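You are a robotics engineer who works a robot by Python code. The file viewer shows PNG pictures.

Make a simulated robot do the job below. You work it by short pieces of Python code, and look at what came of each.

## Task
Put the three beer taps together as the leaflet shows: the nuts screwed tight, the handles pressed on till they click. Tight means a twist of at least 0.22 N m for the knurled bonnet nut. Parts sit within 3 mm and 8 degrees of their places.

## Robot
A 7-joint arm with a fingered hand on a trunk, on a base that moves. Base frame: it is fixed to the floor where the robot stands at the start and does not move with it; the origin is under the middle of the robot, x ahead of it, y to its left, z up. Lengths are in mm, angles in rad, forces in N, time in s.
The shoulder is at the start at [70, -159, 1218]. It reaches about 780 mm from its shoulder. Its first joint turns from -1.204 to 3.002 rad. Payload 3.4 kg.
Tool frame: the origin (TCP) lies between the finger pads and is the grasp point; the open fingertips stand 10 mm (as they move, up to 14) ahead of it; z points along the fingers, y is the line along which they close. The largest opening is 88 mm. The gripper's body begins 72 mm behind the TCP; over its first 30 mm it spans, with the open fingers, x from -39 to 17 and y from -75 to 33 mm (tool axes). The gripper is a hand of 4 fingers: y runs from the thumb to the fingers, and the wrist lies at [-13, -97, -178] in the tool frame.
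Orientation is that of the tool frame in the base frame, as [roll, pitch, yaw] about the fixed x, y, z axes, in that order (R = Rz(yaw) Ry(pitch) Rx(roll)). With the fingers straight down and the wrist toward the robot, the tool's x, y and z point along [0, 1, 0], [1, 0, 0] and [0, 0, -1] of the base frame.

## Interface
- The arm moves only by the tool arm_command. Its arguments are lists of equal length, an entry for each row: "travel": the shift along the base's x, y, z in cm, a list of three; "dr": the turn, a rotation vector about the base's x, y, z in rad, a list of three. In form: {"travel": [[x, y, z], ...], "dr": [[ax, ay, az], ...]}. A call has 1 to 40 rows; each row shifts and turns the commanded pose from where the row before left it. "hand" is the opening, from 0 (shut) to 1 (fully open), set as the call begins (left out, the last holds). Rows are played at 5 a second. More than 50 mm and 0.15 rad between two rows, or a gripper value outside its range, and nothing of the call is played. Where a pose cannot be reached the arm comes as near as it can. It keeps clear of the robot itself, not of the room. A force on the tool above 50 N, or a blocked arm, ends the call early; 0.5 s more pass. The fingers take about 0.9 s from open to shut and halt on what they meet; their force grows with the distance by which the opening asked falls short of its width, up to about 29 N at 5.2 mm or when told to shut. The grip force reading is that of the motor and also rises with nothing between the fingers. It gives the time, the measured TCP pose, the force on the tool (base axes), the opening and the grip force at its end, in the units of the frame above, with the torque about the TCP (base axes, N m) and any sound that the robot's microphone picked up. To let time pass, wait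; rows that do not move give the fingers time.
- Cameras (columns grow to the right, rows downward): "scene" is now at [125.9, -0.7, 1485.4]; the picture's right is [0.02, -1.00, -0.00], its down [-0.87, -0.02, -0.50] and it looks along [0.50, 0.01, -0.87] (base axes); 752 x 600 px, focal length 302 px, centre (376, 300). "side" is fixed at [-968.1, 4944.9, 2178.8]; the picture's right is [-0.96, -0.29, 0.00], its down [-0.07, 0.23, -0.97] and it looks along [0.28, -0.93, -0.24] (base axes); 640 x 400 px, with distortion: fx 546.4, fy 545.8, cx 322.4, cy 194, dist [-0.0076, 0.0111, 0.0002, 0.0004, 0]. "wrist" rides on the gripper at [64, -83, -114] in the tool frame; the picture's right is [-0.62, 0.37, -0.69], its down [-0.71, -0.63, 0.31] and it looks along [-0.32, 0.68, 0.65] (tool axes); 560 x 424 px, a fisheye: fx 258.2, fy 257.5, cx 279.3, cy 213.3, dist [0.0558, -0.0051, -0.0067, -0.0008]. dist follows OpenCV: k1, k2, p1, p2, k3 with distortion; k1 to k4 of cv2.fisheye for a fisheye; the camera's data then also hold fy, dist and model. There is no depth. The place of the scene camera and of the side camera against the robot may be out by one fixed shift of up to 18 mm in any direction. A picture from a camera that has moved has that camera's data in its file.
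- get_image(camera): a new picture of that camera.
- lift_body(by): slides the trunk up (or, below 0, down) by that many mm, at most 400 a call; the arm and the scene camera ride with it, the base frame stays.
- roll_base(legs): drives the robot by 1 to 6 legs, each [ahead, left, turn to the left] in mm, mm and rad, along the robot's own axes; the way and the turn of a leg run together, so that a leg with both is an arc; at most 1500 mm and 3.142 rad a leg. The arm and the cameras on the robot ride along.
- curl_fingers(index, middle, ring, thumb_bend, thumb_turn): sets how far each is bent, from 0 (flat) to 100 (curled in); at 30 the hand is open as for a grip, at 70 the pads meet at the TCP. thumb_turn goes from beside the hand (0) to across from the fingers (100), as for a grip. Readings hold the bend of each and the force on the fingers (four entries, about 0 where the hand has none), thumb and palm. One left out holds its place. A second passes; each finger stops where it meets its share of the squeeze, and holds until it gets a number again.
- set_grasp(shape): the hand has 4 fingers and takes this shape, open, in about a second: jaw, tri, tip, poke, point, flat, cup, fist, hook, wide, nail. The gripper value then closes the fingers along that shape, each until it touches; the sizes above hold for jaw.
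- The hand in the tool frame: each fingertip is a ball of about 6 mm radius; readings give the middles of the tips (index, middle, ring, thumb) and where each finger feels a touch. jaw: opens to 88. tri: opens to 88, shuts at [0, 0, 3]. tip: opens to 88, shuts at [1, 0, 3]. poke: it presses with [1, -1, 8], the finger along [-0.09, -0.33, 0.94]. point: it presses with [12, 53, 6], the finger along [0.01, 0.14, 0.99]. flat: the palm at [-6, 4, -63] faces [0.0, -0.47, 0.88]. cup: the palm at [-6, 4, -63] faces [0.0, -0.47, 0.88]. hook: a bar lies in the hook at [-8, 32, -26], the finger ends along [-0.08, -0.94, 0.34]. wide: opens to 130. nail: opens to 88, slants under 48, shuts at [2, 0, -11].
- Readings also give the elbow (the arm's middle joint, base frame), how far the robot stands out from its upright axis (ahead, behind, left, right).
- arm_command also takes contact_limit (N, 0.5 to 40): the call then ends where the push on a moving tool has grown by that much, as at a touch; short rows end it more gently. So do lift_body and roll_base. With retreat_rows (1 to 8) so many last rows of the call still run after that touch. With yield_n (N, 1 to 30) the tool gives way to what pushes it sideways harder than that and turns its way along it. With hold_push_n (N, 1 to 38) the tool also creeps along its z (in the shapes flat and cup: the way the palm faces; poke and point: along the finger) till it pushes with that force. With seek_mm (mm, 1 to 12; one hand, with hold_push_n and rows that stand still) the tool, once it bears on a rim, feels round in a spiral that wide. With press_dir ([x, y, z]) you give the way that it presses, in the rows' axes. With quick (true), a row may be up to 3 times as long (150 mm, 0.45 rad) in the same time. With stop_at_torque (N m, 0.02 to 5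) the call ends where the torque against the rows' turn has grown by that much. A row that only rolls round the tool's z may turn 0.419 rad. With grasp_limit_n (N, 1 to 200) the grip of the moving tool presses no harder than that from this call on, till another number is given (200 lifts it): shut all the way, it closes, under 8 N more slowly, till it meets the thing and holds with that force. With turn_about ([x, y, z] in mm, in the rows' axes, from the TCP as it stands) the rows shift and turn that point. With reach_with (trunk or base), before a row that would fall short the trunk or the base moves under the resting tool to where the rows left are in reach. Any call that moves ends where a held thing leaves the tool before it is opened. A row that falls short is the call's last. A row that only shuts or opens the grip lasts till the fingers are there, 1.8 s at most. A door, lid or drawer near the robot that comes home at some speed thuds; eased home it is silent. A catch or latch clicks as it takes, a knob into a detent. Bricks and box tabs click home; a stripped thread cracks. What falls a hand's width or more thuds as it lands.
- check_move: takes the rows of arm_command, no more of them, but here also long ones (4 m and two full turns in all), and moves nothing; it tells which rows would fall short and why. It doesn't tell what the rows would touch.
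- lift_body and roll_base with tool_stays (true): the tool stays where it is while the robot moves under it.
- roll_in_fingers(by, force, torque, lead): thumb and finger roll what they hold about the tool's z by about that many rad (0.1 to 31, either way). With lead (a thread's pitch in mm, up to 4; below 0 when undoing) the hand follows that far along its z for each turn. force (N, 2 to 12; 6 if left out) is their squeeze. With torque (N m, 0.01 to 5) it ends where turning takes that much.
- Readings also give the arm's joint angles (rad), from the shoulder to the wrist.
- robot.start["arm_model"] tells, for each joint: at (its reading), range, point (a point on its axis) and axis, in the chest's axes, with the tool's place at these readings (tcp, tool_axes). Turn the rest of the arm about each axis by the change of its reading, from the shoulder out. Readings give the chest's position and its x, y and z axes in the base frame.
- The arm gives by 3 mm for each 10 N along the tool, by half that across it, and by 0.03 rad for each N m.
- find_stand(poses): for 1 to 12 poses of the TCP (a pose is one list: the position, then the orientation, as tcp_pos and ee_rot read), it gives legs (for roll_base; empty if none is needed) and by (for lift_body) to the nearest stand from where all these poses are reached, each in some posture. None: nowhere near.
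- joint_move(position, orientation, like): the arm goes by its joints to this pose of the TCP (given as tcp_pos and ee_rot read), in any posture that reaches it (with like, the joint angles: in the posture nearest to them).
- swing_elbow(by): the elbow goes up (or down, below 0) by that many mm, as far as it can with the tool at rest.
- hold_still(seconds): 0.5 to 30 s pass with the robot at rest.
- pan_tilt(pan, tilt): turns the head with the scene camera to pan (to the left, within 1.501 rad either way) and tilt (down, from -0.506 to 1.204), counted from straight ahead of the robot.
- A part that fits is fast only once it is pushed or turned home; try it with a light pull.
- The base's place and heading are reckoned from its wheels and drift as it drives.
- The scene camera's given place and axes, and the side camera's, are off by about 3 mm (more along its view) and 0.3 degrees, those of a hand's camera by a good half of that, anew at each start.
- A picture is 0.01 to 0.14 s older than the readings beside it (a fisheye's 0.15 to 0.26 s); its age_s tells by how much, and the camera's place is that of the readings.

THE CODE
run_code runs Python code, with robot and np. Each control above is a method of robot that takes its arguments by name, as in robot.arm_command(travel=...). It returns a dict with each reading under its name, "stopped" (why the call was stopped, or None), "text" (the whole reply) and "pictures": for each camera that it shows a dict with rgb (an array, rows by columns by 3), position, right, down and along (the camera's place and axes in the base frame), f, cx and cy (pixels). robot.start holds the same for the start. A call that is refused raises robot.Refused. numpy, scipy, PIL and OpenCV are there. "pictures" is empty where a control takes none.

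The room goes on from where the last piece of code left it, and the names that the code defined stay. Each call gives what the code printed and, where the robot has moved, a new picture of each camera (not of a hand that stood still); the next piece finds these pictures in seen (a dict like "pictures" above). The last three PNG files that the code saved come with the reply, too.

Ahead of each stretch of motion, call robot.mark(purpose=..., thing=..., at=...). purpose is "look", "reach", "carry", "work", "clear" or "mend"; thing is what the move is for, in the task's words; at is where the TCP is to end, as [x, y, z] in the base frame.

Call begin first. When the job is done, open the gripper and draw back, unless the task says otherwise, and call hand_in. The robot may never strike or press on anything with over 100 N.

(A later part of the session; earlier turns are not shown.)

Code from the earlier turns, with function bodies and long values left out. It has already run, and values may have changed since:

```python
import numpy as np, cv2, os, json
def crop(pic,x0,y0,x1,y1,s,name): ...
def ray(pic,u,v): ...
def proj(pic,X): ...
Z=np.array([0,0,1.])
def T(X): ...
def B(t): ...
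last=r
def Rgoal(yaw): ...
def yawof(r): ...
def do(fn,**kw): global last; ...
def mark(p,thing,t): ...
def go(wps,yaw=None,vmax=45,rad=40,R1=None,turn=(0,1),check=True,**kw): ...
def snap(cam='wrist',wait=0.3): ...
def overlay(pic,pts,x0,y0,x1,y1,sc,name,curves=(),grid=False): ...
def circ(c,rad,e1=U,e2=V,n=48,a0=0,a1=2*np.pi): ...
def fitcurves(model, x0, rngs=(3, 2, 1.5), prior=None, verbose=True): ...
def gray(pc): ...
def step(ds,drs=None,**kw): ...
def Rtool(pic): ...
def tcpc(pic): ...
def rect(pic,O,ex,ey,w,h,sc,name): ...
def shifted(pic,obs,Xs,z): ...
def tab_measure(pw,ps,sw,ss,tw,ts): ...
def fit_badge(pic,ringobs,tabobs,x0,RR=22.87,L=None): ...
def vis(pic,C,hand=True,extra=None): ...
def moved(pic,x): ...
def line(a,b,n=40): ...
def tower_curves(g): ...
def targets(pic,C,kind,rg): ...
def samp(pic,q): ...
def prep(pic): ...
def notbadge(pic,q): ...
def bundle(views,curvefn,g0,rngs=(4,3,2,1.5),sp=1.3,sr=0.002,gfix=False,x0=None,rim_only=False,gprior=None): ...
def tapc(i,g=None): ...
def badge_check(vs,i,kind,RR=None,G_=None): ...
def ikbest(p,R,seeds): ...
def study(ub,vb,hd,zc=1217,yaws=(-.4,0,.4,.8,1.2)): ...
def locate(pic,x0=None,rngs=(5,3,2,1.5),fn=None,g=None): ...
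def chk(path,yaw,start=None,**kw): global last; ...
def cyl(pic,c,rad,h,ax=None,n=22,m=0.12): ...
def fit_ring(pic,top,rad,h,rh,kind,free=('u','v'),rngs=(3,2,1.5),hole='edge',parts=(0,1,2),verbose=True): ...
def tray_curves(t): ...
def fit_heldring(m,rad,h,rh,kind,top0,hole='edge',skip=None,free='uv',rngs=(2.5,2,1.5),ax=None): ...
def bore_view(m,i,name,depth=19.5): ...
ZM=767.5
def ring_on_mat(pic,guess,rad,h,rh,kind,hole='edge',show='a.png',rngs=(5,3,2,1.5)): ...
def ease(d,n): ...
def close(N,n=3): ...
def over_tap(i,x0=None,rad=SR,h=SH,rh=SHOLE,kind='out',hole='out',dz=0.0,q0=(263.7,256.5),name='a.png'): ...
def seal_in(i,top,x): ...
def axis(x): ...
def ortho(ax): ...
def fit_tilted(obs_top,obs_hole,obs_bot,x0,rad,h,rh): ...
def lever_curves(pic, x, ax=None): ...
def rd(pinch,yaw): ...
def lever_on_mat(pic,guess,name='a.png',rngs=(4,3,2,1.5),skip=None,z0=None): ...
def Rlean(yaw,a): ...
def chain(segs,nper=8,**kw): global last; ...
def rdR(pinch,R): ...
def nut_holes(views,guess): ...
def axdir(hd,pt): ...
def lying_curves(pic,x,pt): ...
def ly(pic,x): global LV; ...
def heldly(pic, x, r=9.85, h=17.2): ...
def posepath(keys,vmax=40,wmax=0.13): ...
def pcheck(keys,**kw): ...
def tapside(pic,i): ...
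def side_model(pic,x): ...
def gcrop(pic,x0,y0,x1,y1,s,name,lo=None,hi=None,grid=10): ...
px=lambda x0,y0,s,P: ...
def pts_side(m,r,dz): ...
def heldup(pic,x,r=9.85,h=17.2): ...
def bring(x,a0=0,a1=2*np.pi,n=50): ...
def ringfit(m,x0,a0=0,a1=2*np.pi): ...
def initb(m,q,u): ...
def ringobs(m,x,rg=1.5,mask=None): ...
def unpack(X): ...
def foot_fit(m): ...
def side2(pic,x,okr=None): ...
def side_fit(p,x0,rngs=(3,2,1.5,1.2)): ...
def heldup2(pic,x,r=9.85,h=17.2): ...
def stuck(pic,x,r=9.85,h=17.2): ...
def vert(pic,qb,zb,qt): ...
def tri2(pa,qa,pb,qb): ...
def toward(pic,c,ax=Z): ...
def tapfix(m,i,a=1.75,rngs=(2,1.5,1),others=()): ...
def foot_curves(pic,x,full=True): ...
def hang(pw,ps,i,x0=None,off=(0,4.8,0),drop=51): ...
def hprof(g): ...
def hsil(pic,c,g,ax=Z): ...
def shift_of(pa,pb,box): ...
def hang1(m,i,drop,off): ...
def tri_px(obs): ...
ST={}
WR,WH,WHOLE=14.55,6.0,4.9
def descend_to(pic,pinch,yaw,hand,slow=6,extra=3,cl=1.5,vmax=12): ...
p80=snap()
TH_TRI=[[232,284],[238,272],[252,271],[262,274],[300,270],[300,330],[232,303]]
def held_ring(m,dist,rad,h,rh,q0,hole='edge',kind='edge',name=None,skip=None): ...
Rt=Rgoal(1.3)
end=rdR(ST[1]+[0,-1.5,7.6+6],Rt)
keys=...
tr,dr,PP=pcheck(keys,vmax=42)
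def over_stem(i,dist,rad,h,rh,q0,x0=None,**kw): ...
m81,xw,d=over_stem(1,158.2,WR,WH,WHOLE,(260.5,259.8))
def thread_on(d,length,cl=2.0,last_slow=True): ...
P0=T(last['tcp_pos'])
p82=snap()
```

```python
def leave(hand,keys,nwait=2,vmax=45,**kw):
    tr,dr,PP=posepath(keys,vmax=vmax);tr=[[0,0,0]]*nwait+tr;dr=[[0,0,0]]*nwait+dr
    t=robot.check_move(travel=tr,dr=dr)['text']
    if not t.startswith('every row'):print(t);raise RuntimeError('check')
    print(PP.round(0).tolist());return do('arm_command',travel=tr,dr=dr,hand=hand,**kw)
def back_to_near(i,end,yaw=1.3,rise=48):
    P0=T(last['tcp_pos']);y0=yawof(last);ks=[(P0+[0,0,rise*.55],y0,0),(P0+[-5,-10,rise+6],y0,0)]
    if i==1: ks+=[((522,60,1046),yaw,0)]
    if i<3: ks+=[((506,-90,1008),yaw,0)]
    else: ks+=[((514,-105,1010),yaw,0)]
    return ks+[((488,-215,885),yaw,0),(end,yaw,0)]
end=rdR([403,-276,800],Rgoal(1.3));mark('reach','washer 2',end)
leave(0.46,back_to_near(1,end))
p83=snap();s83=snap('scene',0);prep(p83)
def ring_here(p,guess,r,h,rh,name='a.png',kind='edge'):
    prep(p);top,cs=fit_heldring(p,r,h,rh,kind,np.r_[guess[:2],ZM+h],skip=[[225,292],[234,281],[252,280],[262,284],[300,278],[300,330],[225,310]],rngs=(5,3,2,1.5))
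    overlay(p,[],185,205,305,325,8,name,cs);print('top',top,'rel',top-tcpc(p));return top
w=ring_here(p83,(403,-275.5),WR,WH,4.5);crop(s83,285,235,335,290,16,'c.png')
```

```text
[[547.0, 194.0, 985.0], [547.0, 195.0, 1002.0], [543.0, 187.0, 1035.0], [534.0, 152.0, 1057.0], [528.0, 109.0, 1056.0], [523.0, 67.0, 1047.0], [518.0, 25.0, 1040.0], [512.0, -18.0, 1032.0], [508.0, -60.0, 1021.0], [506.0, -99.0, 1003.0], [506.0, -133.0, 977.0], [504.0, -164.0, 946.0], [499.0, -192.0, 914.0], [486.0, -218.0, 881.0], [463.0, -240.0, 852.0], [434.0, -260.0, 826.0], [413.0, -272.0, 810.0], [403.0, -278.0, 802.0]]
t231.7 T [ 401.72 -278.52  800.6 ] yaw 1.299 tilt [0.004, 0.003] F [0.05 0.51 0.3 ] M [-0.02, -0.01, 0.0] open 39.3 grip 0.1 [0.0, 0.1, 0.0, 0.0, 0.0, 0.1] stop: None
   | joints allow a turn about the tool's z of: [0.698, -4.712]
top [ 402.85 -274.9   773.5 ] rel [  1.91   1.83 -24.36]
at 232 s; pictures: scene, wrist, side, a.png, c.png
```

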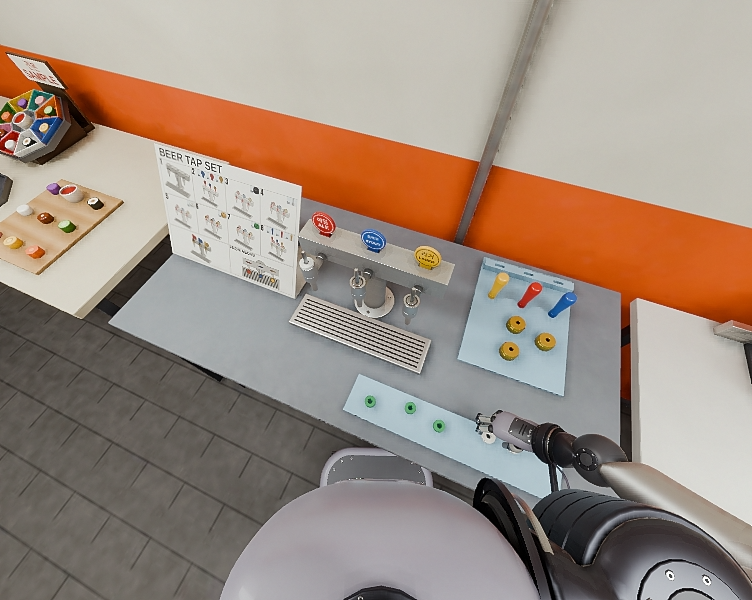

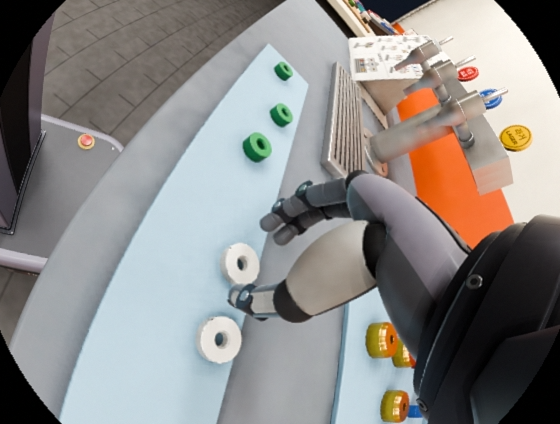

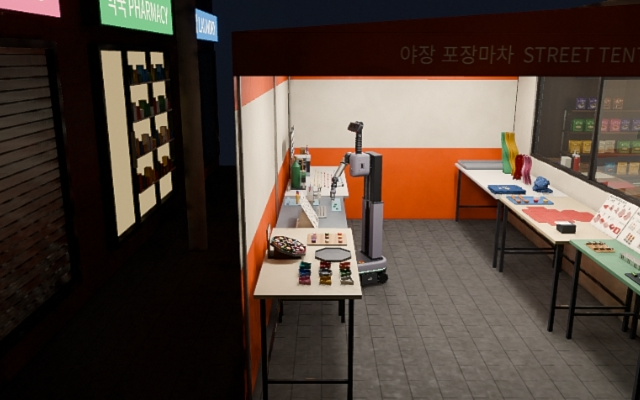

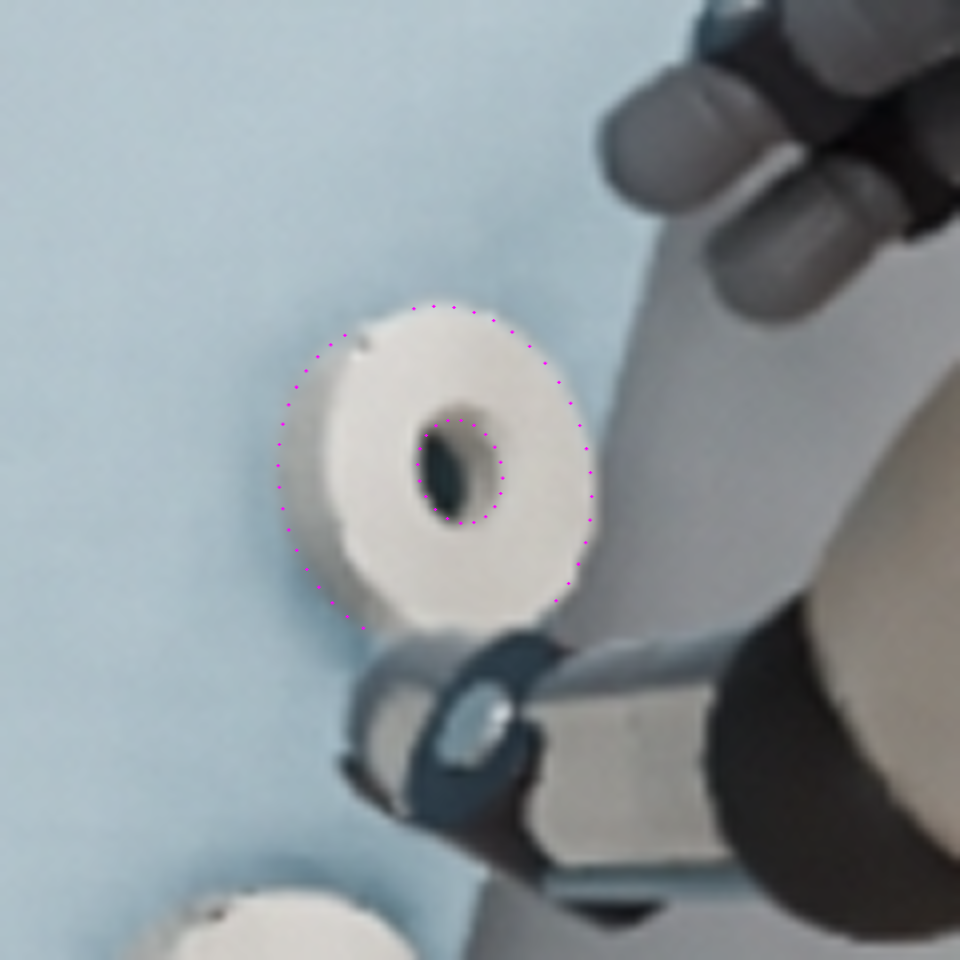

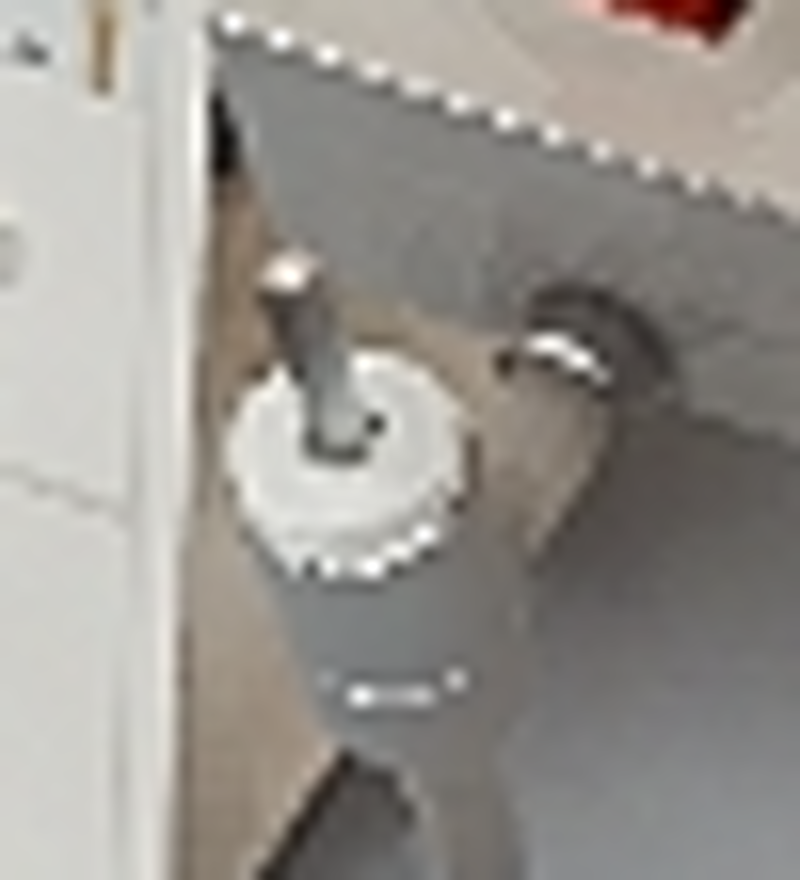

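```python
def pick_flat(p,top,what,N=4,rel=(0.2,-1.3,1.0)):
    P0=T(last['tcp_pos']);tgt=top-T(Rtool(p)@np.array(rel));d=tgt-tcpc(p);mark('reach',what,P0+d)
    go([P0+[d[0]*.9,d[1]*.9,d[2]*.5],P0+d+[0,0,2]],vmax=10,rad=8)
    step([[0,0,-1.2],[0,0,-0.6],[0,0,0],[0,0,0]],hold_push_n=2.5)
    step([[0,0,0]]*3,hand=0,grasp_limit_n=N,hold_push_n=2.5);print(last['fingertips'])
pick_flat(p83,w,'washer 2')
p84=snap();held_ring(p84,158.2,WR,WH,WHOLE,(260.5,259.8),name='a.png')
```

```text
t233.0 T [ 404.42 -275.16  779.7 ] yaw 1.299 tilt [0.004, 0.003] F [-0.46  0.56 -0.1 ] M [-0.02, -0.01, -0.03] open 39.3 grip 0.1 [0.1, 0.0, 0.0, 0.0, 0.0, 0.0] stop: None
   | joints allow a turn about the tool's z of: [0.0, -4.887]
t234.4 T [ 404.82 -275.91  778.3 ] yaw 1.299 tilt [0.004, 0.003] F [ 0.6  -1.12  2.8 ] M [-0.03, -0.01, 0.01] open 40.1 grip 0.0 [0.0, 0.3, 0.1, 0.0, 2.0, 0.0] stop: None
   | mean force: [-0.53, -0.14, 4.73]
   | touch: [-, [-9.1, 24.7, 9.7], -, [2.7, -29.0, 10.1]]
   | joints allow a turn about the tool's z of: [0.0, -4.887]
t235.6 T [ 405.56 -276.56  777.8 ] yaw 1.298 tilt [0.002, -0.002] F [-0.44 -0.07  4.  ] M [-0.09, -0.02, 0.0] open 18.5 grip 4.0 [3.1, 1.5, 0.1, 0.1, 5.8, 0.0] stop: None
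   | mean force: [-0.14, -1.29, 4.08]
   | touch: [[6.6, 12.5, 5.7], [-5.3, 9.4, 3.8], -, [2.3, -20.8, 5.8]]
   | joints allow a turn about the tool's z of: [0.0, -4.887]
[[8.8, 14.1, 3.8], [-6.3, 13.9, 3.4], [-20.4, -5.5, -47.2], [-0.1, -21.9, 3.2]]
held [ 403.12 -275.73  774.99] px [261.29 260.23] dims [-0.35 -0.06  0.  ] tool [-0.27 -1.3   0.77]
at 236 s; pictures: scene, wrist, side, a.png
```

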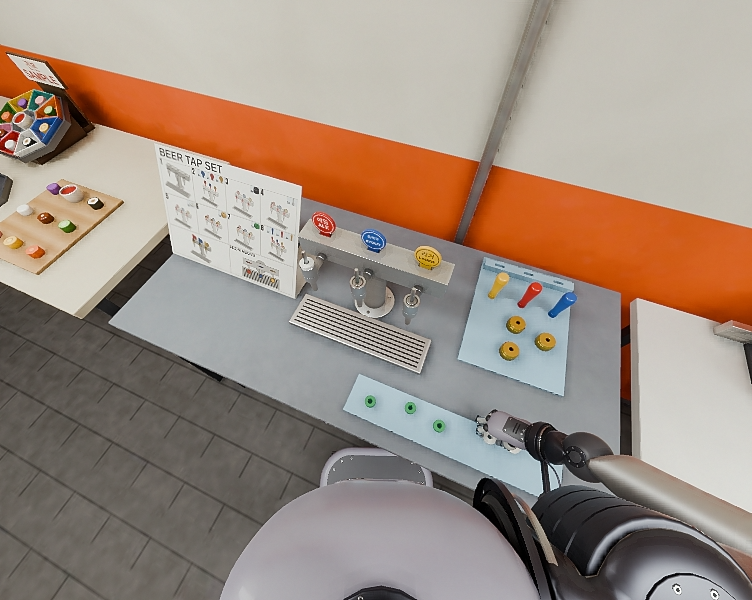

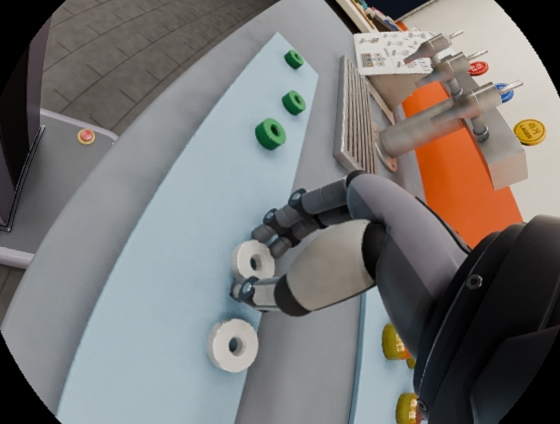

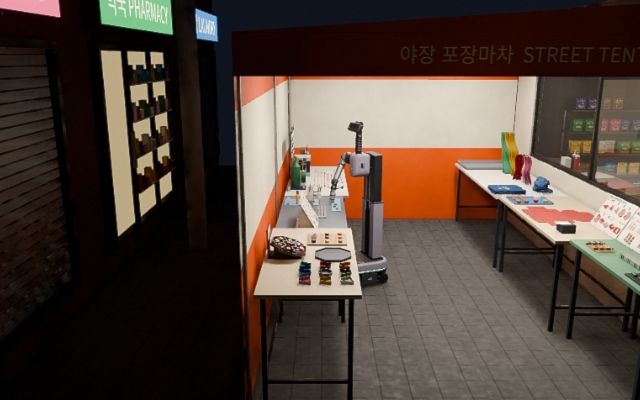

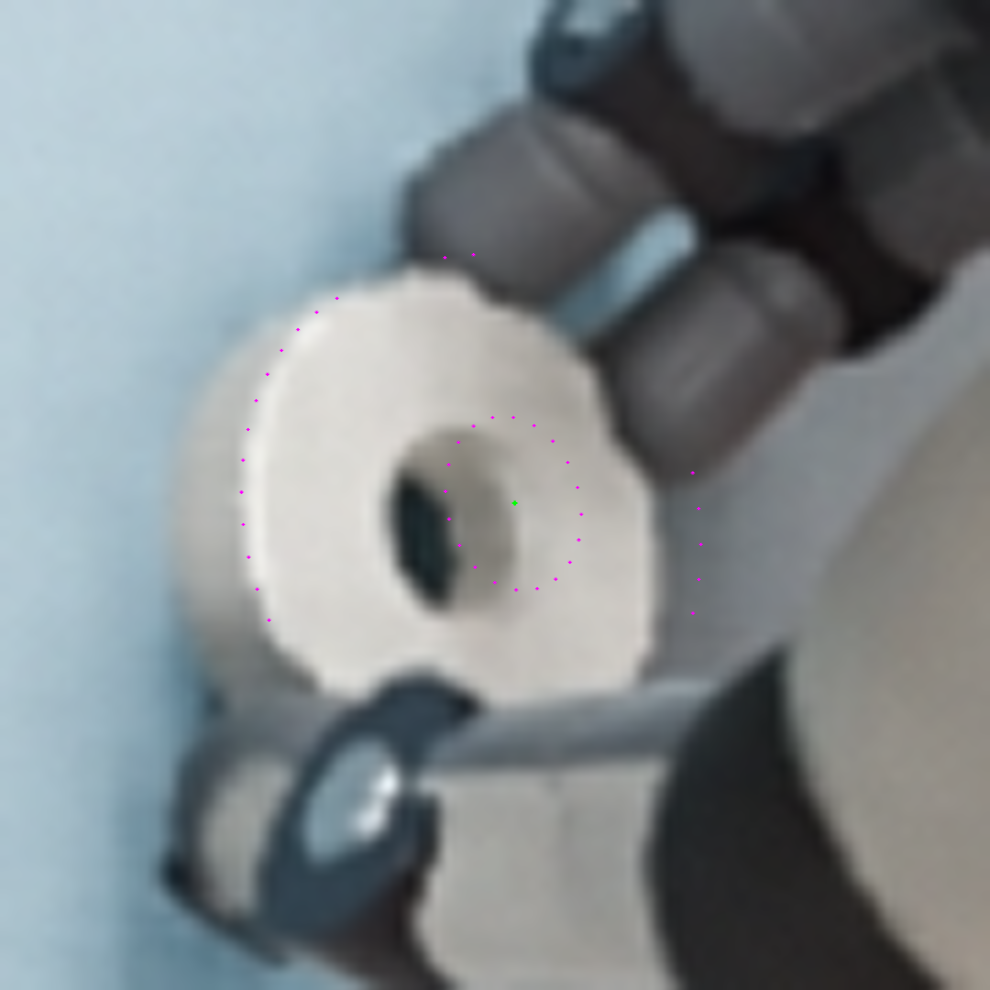

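```python
def held_ring(m,dist,rad,h,rh,q0,hole='edge',kind='edge',name=None,skip=None,search=7):
    """top centre of a held ring, at a known distance from the camera"""
    prep(m);o,d=ray(m,*q0);c0=o+d*dist;e1=np.cross(d,Z);e1/=np.linalg.norm(e1);e2=np.cross(d,e1);ax=-Rtool(m)[:,2]
    poly=np.array(skip or TH_TRI,np.int32);fing=np.array([[252,225],[254,238],[268,245],[275,258],[300,258],[300,200]],np.int32)
    def cs(x):
        c=c0+x[0]*e1+x[1]*e2;a,b=cyl(m,c,rad+x[2],h+x[3],ax);return [a,b,circ(c,rh+x[4],*ortho(ax),n=20)]
    def masks(x):return [np.array([cv2.pointPolygonTest(poly,(float(a),float(b)),False)<0 and cv2.pointPolygonTest(fing,(float(a),float(b)),False)<0 for a,b in proj(m,C)]) for C in cs(x)]
    g=cv2.GaussianBlur(m['rgb'].astype(np.float32),(0,0),0.8);gx=cv2.Sobel(g,cv2.CV_32F,1,0);gy=cv2.Sobel(g,cv2.CV_32F,0,1);ms=masks(np.zeros(5));best=(-1,None)
    for a in np.arange(-search,search+.1,.5)*.6:
        for b in np.arange(-search,search+.1,.5)*.6:
            s=0
            for C,ok in zip(cs(np.r_[a,b,0,0,0]),ms):
                q=proj(m,C);t=np.gradient(q,axis=0);t/=np.linalg.norm(t,axis=1)[:,None];qi=np.round(q).astype(int)
                e=np.linalg.norm(gx[qi[:,1],qi[:,0]]*t[:,1:2]-gy[qi[:,1],qi[:,0]]*t[:,0:1],axis=1);s+=np.sqrt(e[ok]).sum()
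            if s>best[0]:best=(s,np.r_[a,b,0,0,0])
    ms=masks(best[1])
    f=lambda x:[(m,C[ok],k) for C,ok,k in zip(cs(x),ms,(kind,kind,hole)) if ok.sum()>3]
    x=fitcurves(f,best[1],rngs=(2,1.5,1),prior=lambda x:x[2:]*2,verbose=False);c=c0+x[0]*e1+x[1]*e2
    if name:overlay(m,[c],215,215,305,305,11,name,[C for _,C,k in f(x)])
    print('held',T(c),'px',proj(m,c).round(2),'dims',x[2:].round(2),'tool',(Rtool(m).T@(c-B(tcpc(m)))).round(2));return T(c)
mark('carry','washer 2',T(last['tcp_pos'])+[0,0,16])
step([[0,0,6],[1,0,10]]);print(last['fingertips'])
p85=snap();held_ring(p85,158.2,WR,WH,4.6,(259,260),name='a.png')
```

```text
t236.7 T [ 406.21 -274.46  792.4 ] yaw 1.299 tilt [0.002, 0.002] F [-0.69 -0.21 -0.4 ] M [0.01, 0.01, -0.01] open 17.1 grip 2.9 [2.9, 1.9, 0.1, 0.0, 4.9, 0.1] stop: None
   | touch: [[7.4, 10.2, 3.4], [-5.4, 9.4, 4.3], -, [1.4, -16.9, 2.3]]
   | joints allow a turn about the tool's z of: [0.0, -4.712]
[[7.2, 13.9, 3.7], [-8.1, 13.9, 3.0], [-21.2, -4.6, -51.1], [-0.5, -21.0, 3.0]]
held [ 403.58 -276.54  787.38] px [255.93 262.22] dims [ 0.29 -0.03 -0.08] tool [ 1.05 -3.56  3.06]
at 237 s; pictures: scene, wrist, side, a.png
```

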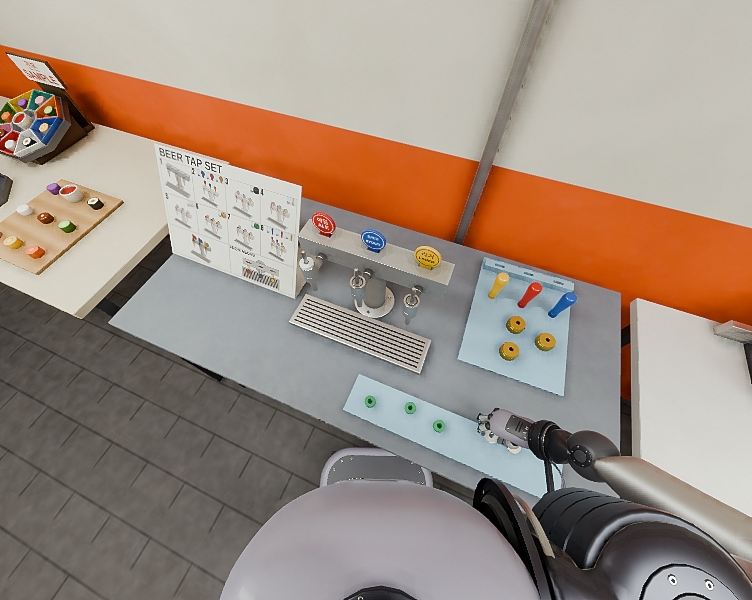

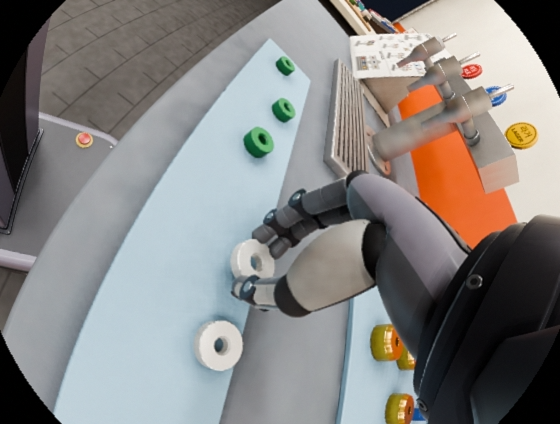

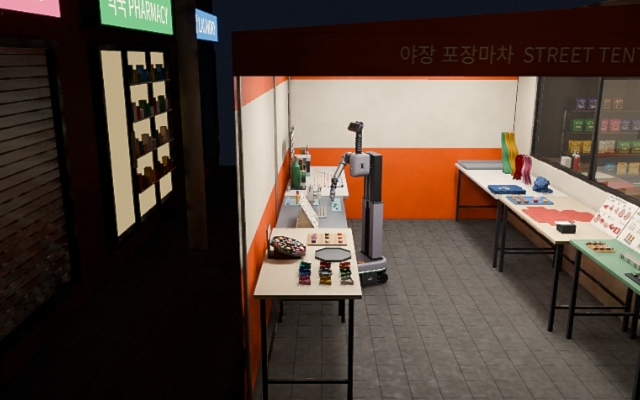

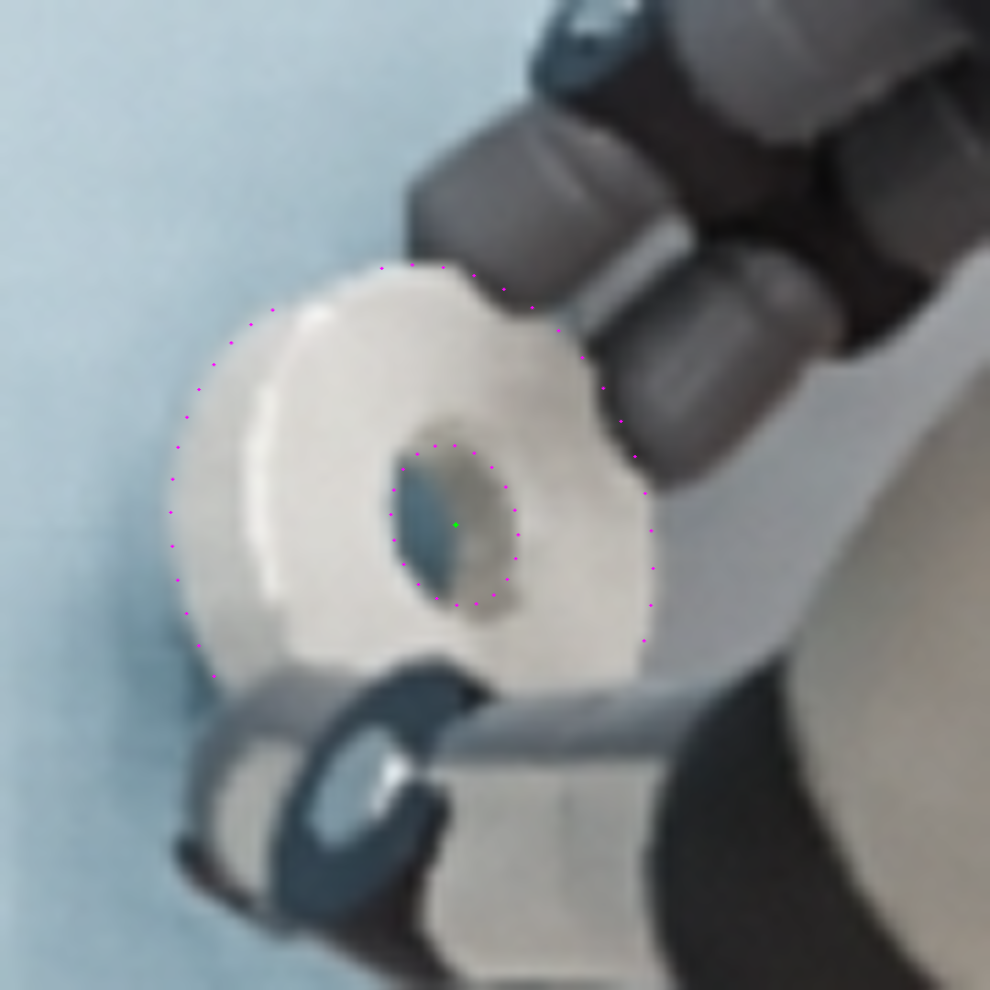

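```python
def to_tap(i,end,yaw=1.3):
    P0=T(last['tcp_pos']);y0=yawof(last)
    ks=[(P0+[8,3,22],y0,0),((485,min(-205,P0[1]+55) if P0[1]<-200 else -150,885),yaw,0)]
    ks+=[((508,-100,1008),yaw,0)] if i<3 else [((520,-115,1010),yaw,0),((538,-62,1042),yaw,0)]
    if i==1:ks+=[((525,50,1048),yaw,0),((542,160,1045),yaw,0)]
    if i==2:ks+=[((530,25,1047),yaw,0)]
    return ks+[(end,yaw,0)]
Rt=Rgoal(1.3);end=rdR(ST[2]+[0,-1.5,8+6]-T(Rt@np.array([1.6,-4.3,0])),Rt)
tr,dr,PP=pcheck(to_tap(2,end),vmax=42);print(PP.round(0).tolist())
mark('carry','washer 2',end)
do('arm_command',travel=tr,dr=dr);print(last['fingertips'])
m86,xw,d=over_stem(2,156.8,WR,WH,4.6,(256,262))
```

```text
14 every row is in reach
fingertips at the last pose, as now bent (base frame): [[493.0, 253.0, 1029.0], [508.0, 253.0, 1029.0], [522.0, 235.0, 1084.0], [501.0, 218.0, 1030.0]]
[[406.0, -274.0, 792.0], [412.0, -273.0, 808.0], [429.0, -264.0, 835.0], [457.0, -245.0, 860.0], [483.0, -222.0, 883.0], [500.0, -196.0, 911.0], [506.0, -169.0, 942.0], [508.0, -140.0, 973.0], [508.0, -109.0, 1001.0], [510.0, -74.0, 1024.0], [516.0, -36.0, 1040.0], [524.0, 5.0, 1047.0], [536.0, 45.0, 1044.0], [545.0, 70.0, 1036.0], [549.0, 83.0, 1032.0]]
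t240.0 T [ 549.81   83.4  1034.8 ] yaw 1.297 tilt [-0.004, -0.0] F [0.53 0.36 0.1 ] M [0.0, -0.01, 0.01] open 18.1 grip 3.0 [2.9, 2.3, 0.0, 0.0, 4.9, 0.1] stop: None
   | touch: [[6.5, 10.4, 2.7], [-6.0, 9.8, 2.8], -, [-0.7, -16.6, 2.5]]
   | joints allow a turn about the tool's z of: [2.793, -2.967]
[[8.0, 14.1, 2.7], [-6.9, 13.2, 2.4], [-20.4, -4.6, -51.2], [-1.2, -22.6, 1.9]]
view corr [-0.12  0.89 -0.17] [-0.7   0.42  0.85] med 0.25
fit [0.09 0.04 0.34 0.04] med px 0.11
held [ 547.01   82.76 1030.99] px [256.72 262.61] dims [ 0.06 -0.01 -0.04] tool [ 1.15 -4.26  1.73]
bottom to stem top [-0.6  -0.31 -9.51]
at 240 s; pictures: scene, wrist, side, a.png, b.png
```

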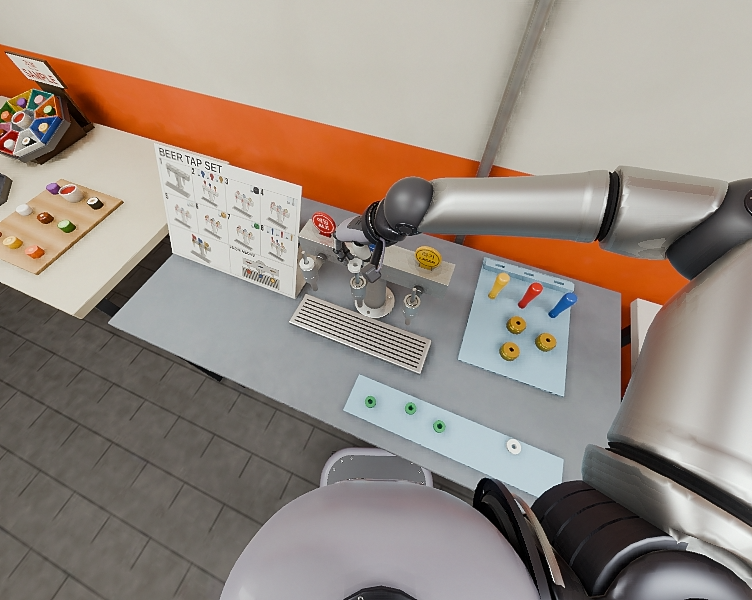

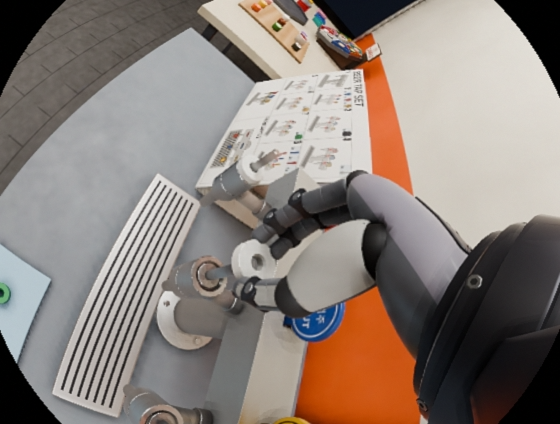

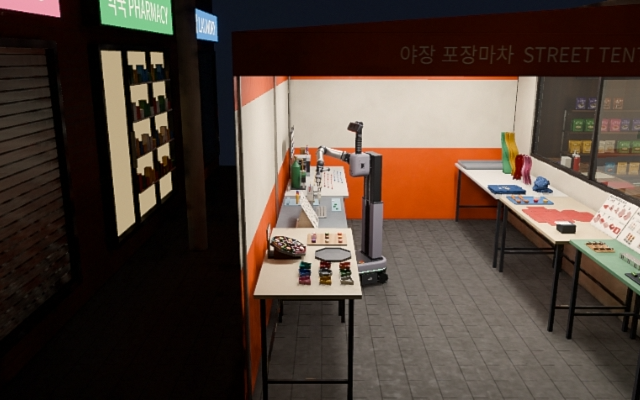

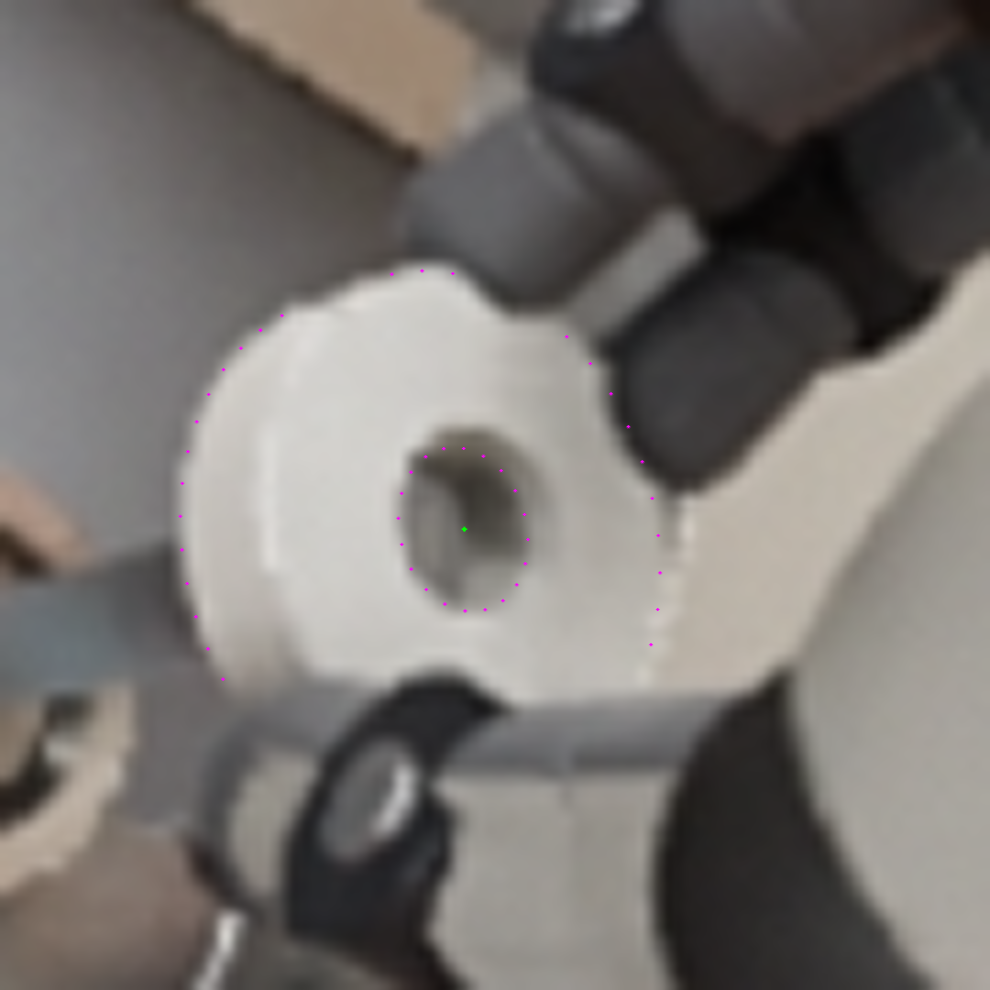

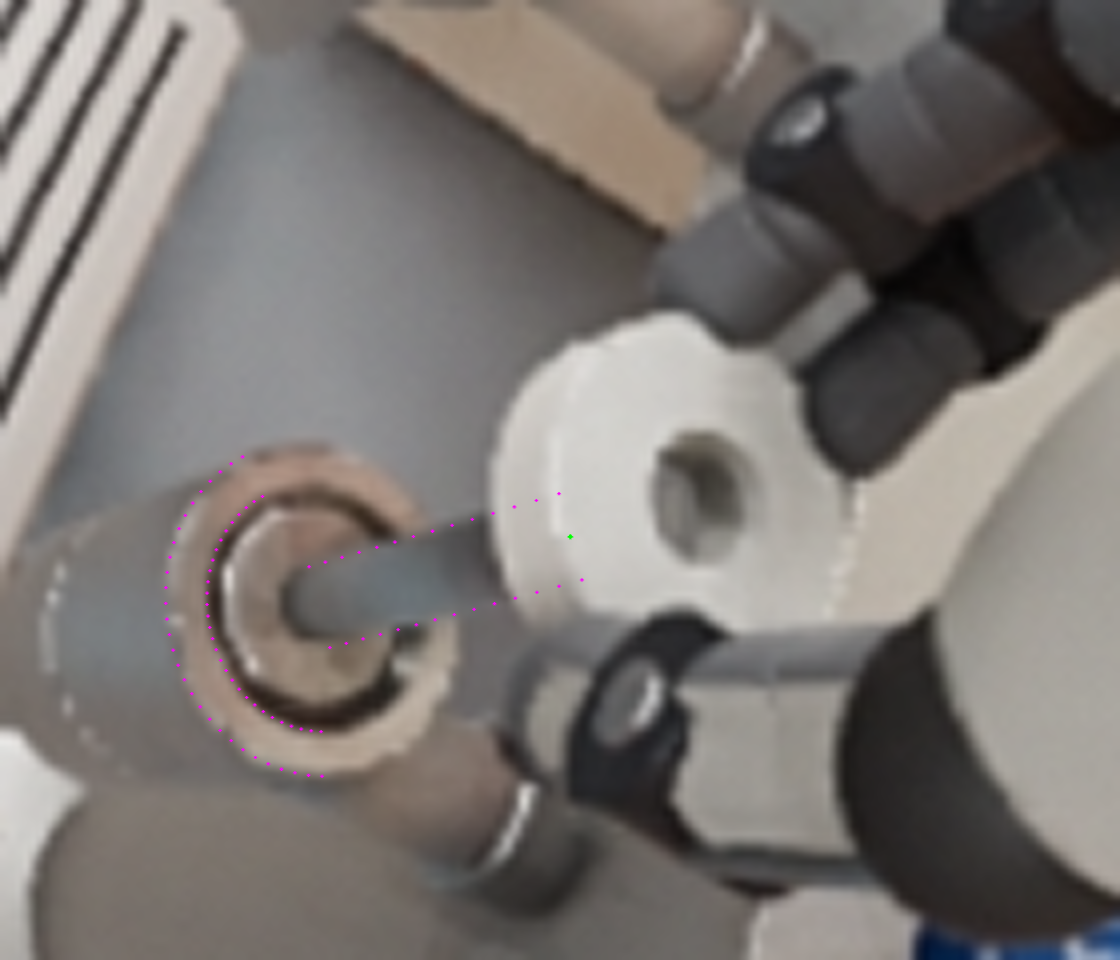

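```python
P0=T(last['tcp_pos']);mark('carry','washer 2',P0+d+[0,0,-41])
thread_on(d,41.0);print(P0-T(last['tcp_pos']))
p87=snap();crop(p87,190,200,320,320,9,'b.png')
```

```text
t243.8 T [550.11  81.32 985.9 ] yaw 1.297 tilt [-0.002, -0.001] F [0.12 0.38 0.8 ] M [0.03, -0.01, 0.01] open 17.8 grip 3.0 [3.0, 2.1, 0.0, 0.0, 4.9, 0.0] stop: stopped in row 15: the force on the tool changed by as much as was asked; the commanded pose now lies on the row's line, as far along as the tool got
   | touch: [[7.3, 10.0, 2.9], [-4.6, 9.1, 3.2], -, [1.4, -17.1, 3.1]]
   | joints allow a turn about the tool's z of: [2.793, -2.967]
   | stopped in row 15: the force on the tool changed by as much as was asked; the commanded pose now lies on the row's line, as far along as the tool got
[-0.31  2.08 48.9 ]
at 244 s; pictures: scene, wrist, side, b.png
```

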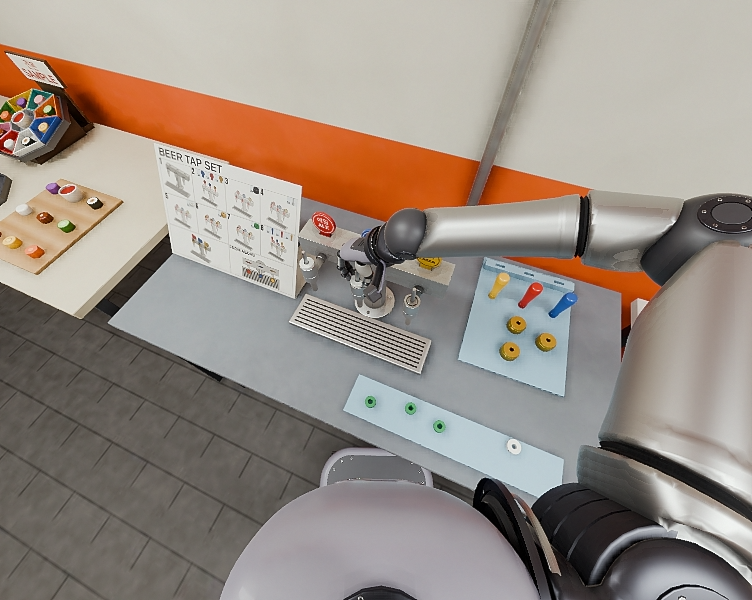

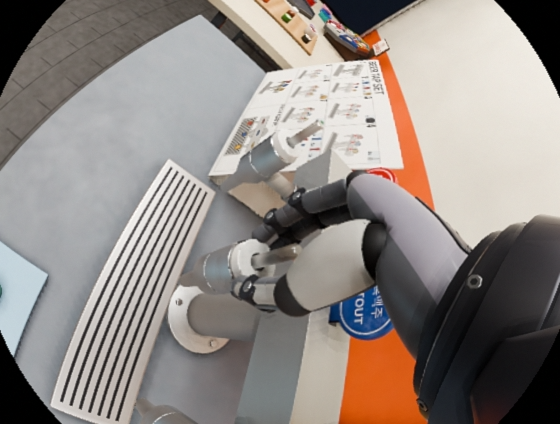

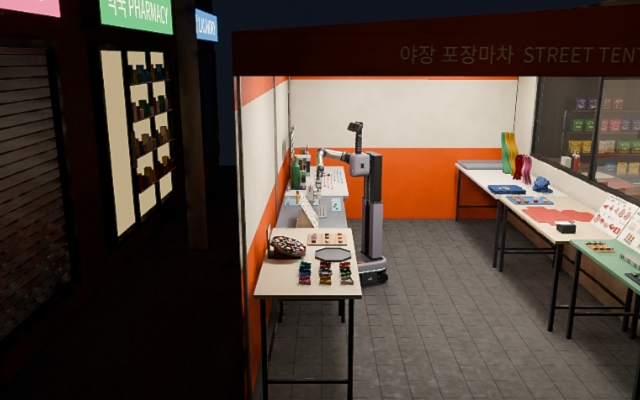

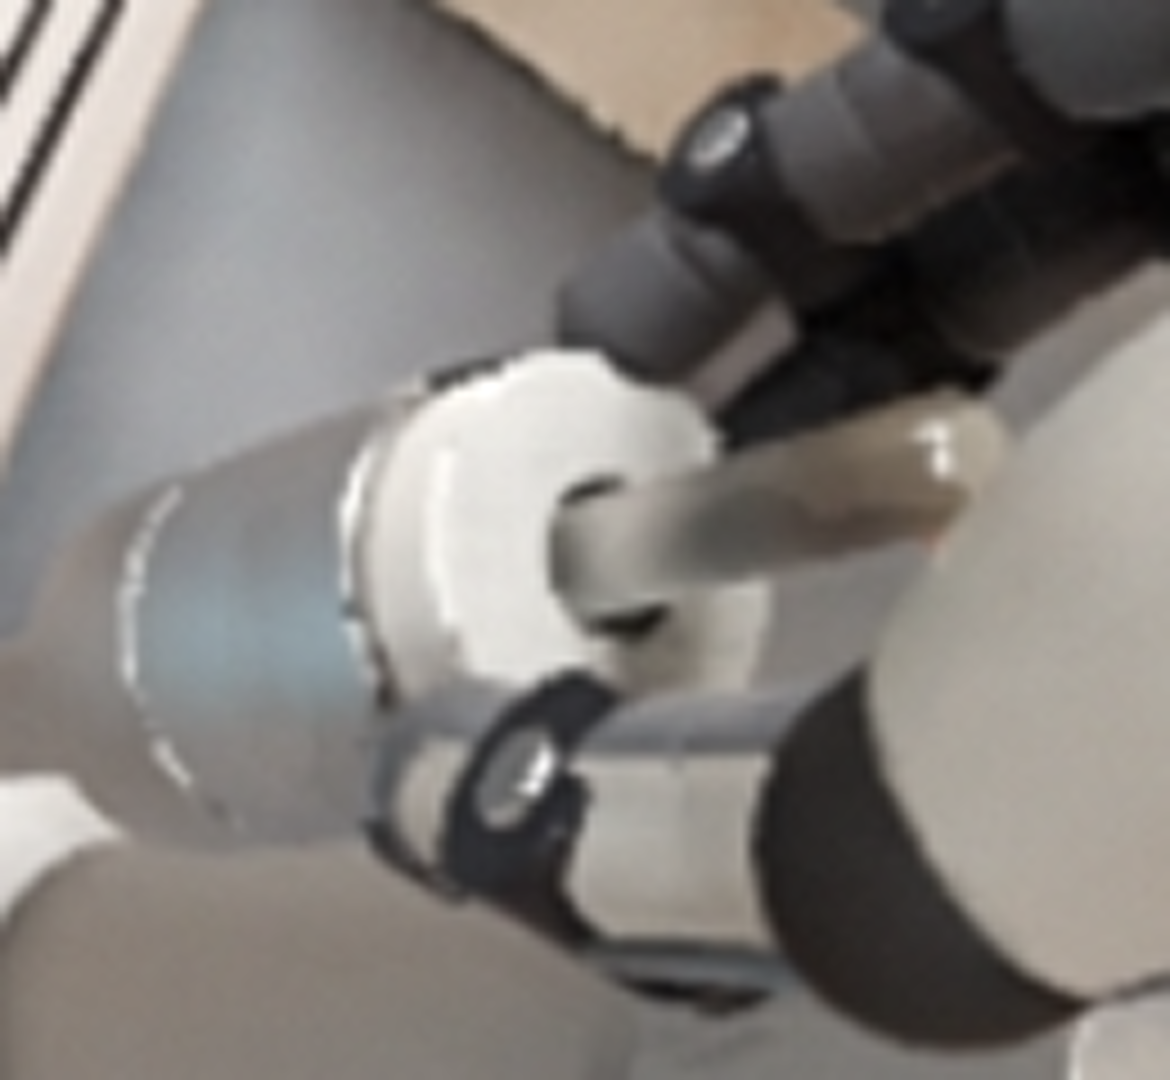

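```python
end=rdR([403.5,-329,800],Rgoal(1.3));mark('reach','washer 3',end)
ks=back_to_near(2,end);ks[-2]=((488,-235,885),1.3,0)
leave(0.46,ks)
p88=snap();s88=snap('scene',0)
w=ring_here(p88,(403.5,-329),WR,WH,4.5);crop(s88,335,250,385,305,16,'c.png')
```

```text
[[550.0, 81.0, 986.0], [550.0, 82.0, 1004.0], [546.0, 73.0, 1037.0], [533.0, 38.0, 1059.0], [522.0, -4.0, 1053.0], [513.0, -44.0, 1035.0], [507.0, -82.0, 1013.0], [504.0, -118.0, 988.0], [502.0, -153.0, 961.0], [501.0, -186.0, 931.0], [495.0, -218.0, 901.0], [480.0, -248.0, 873.0], [458.0, -277.0, 847.0], [432.0, -304.0, 824.0], [413.0, -322.0, 810.0], [403.0, -331.0, 802.0]]
t248.6 T [ 399.95 -330.48  803.3 ] yaw 1.305 tilt [0.001, -0.001] F [ 0.27  0.54 -0.8 ] M [-0.01, -0.06, -0.02] open 39.8 grip 0.1 [0.0, 0.1, 0.0, 0.1, 0.0, 0.1] stop: None
   | joints allow a turn about the tool's z of: [0.698, -4.363]
top [ 400.26 -328.67  773.5 ] rel [  1.16  -0.82 -26.8 ]
at 249 s; pictures: scene, wrist, side, a.png, c.png
```

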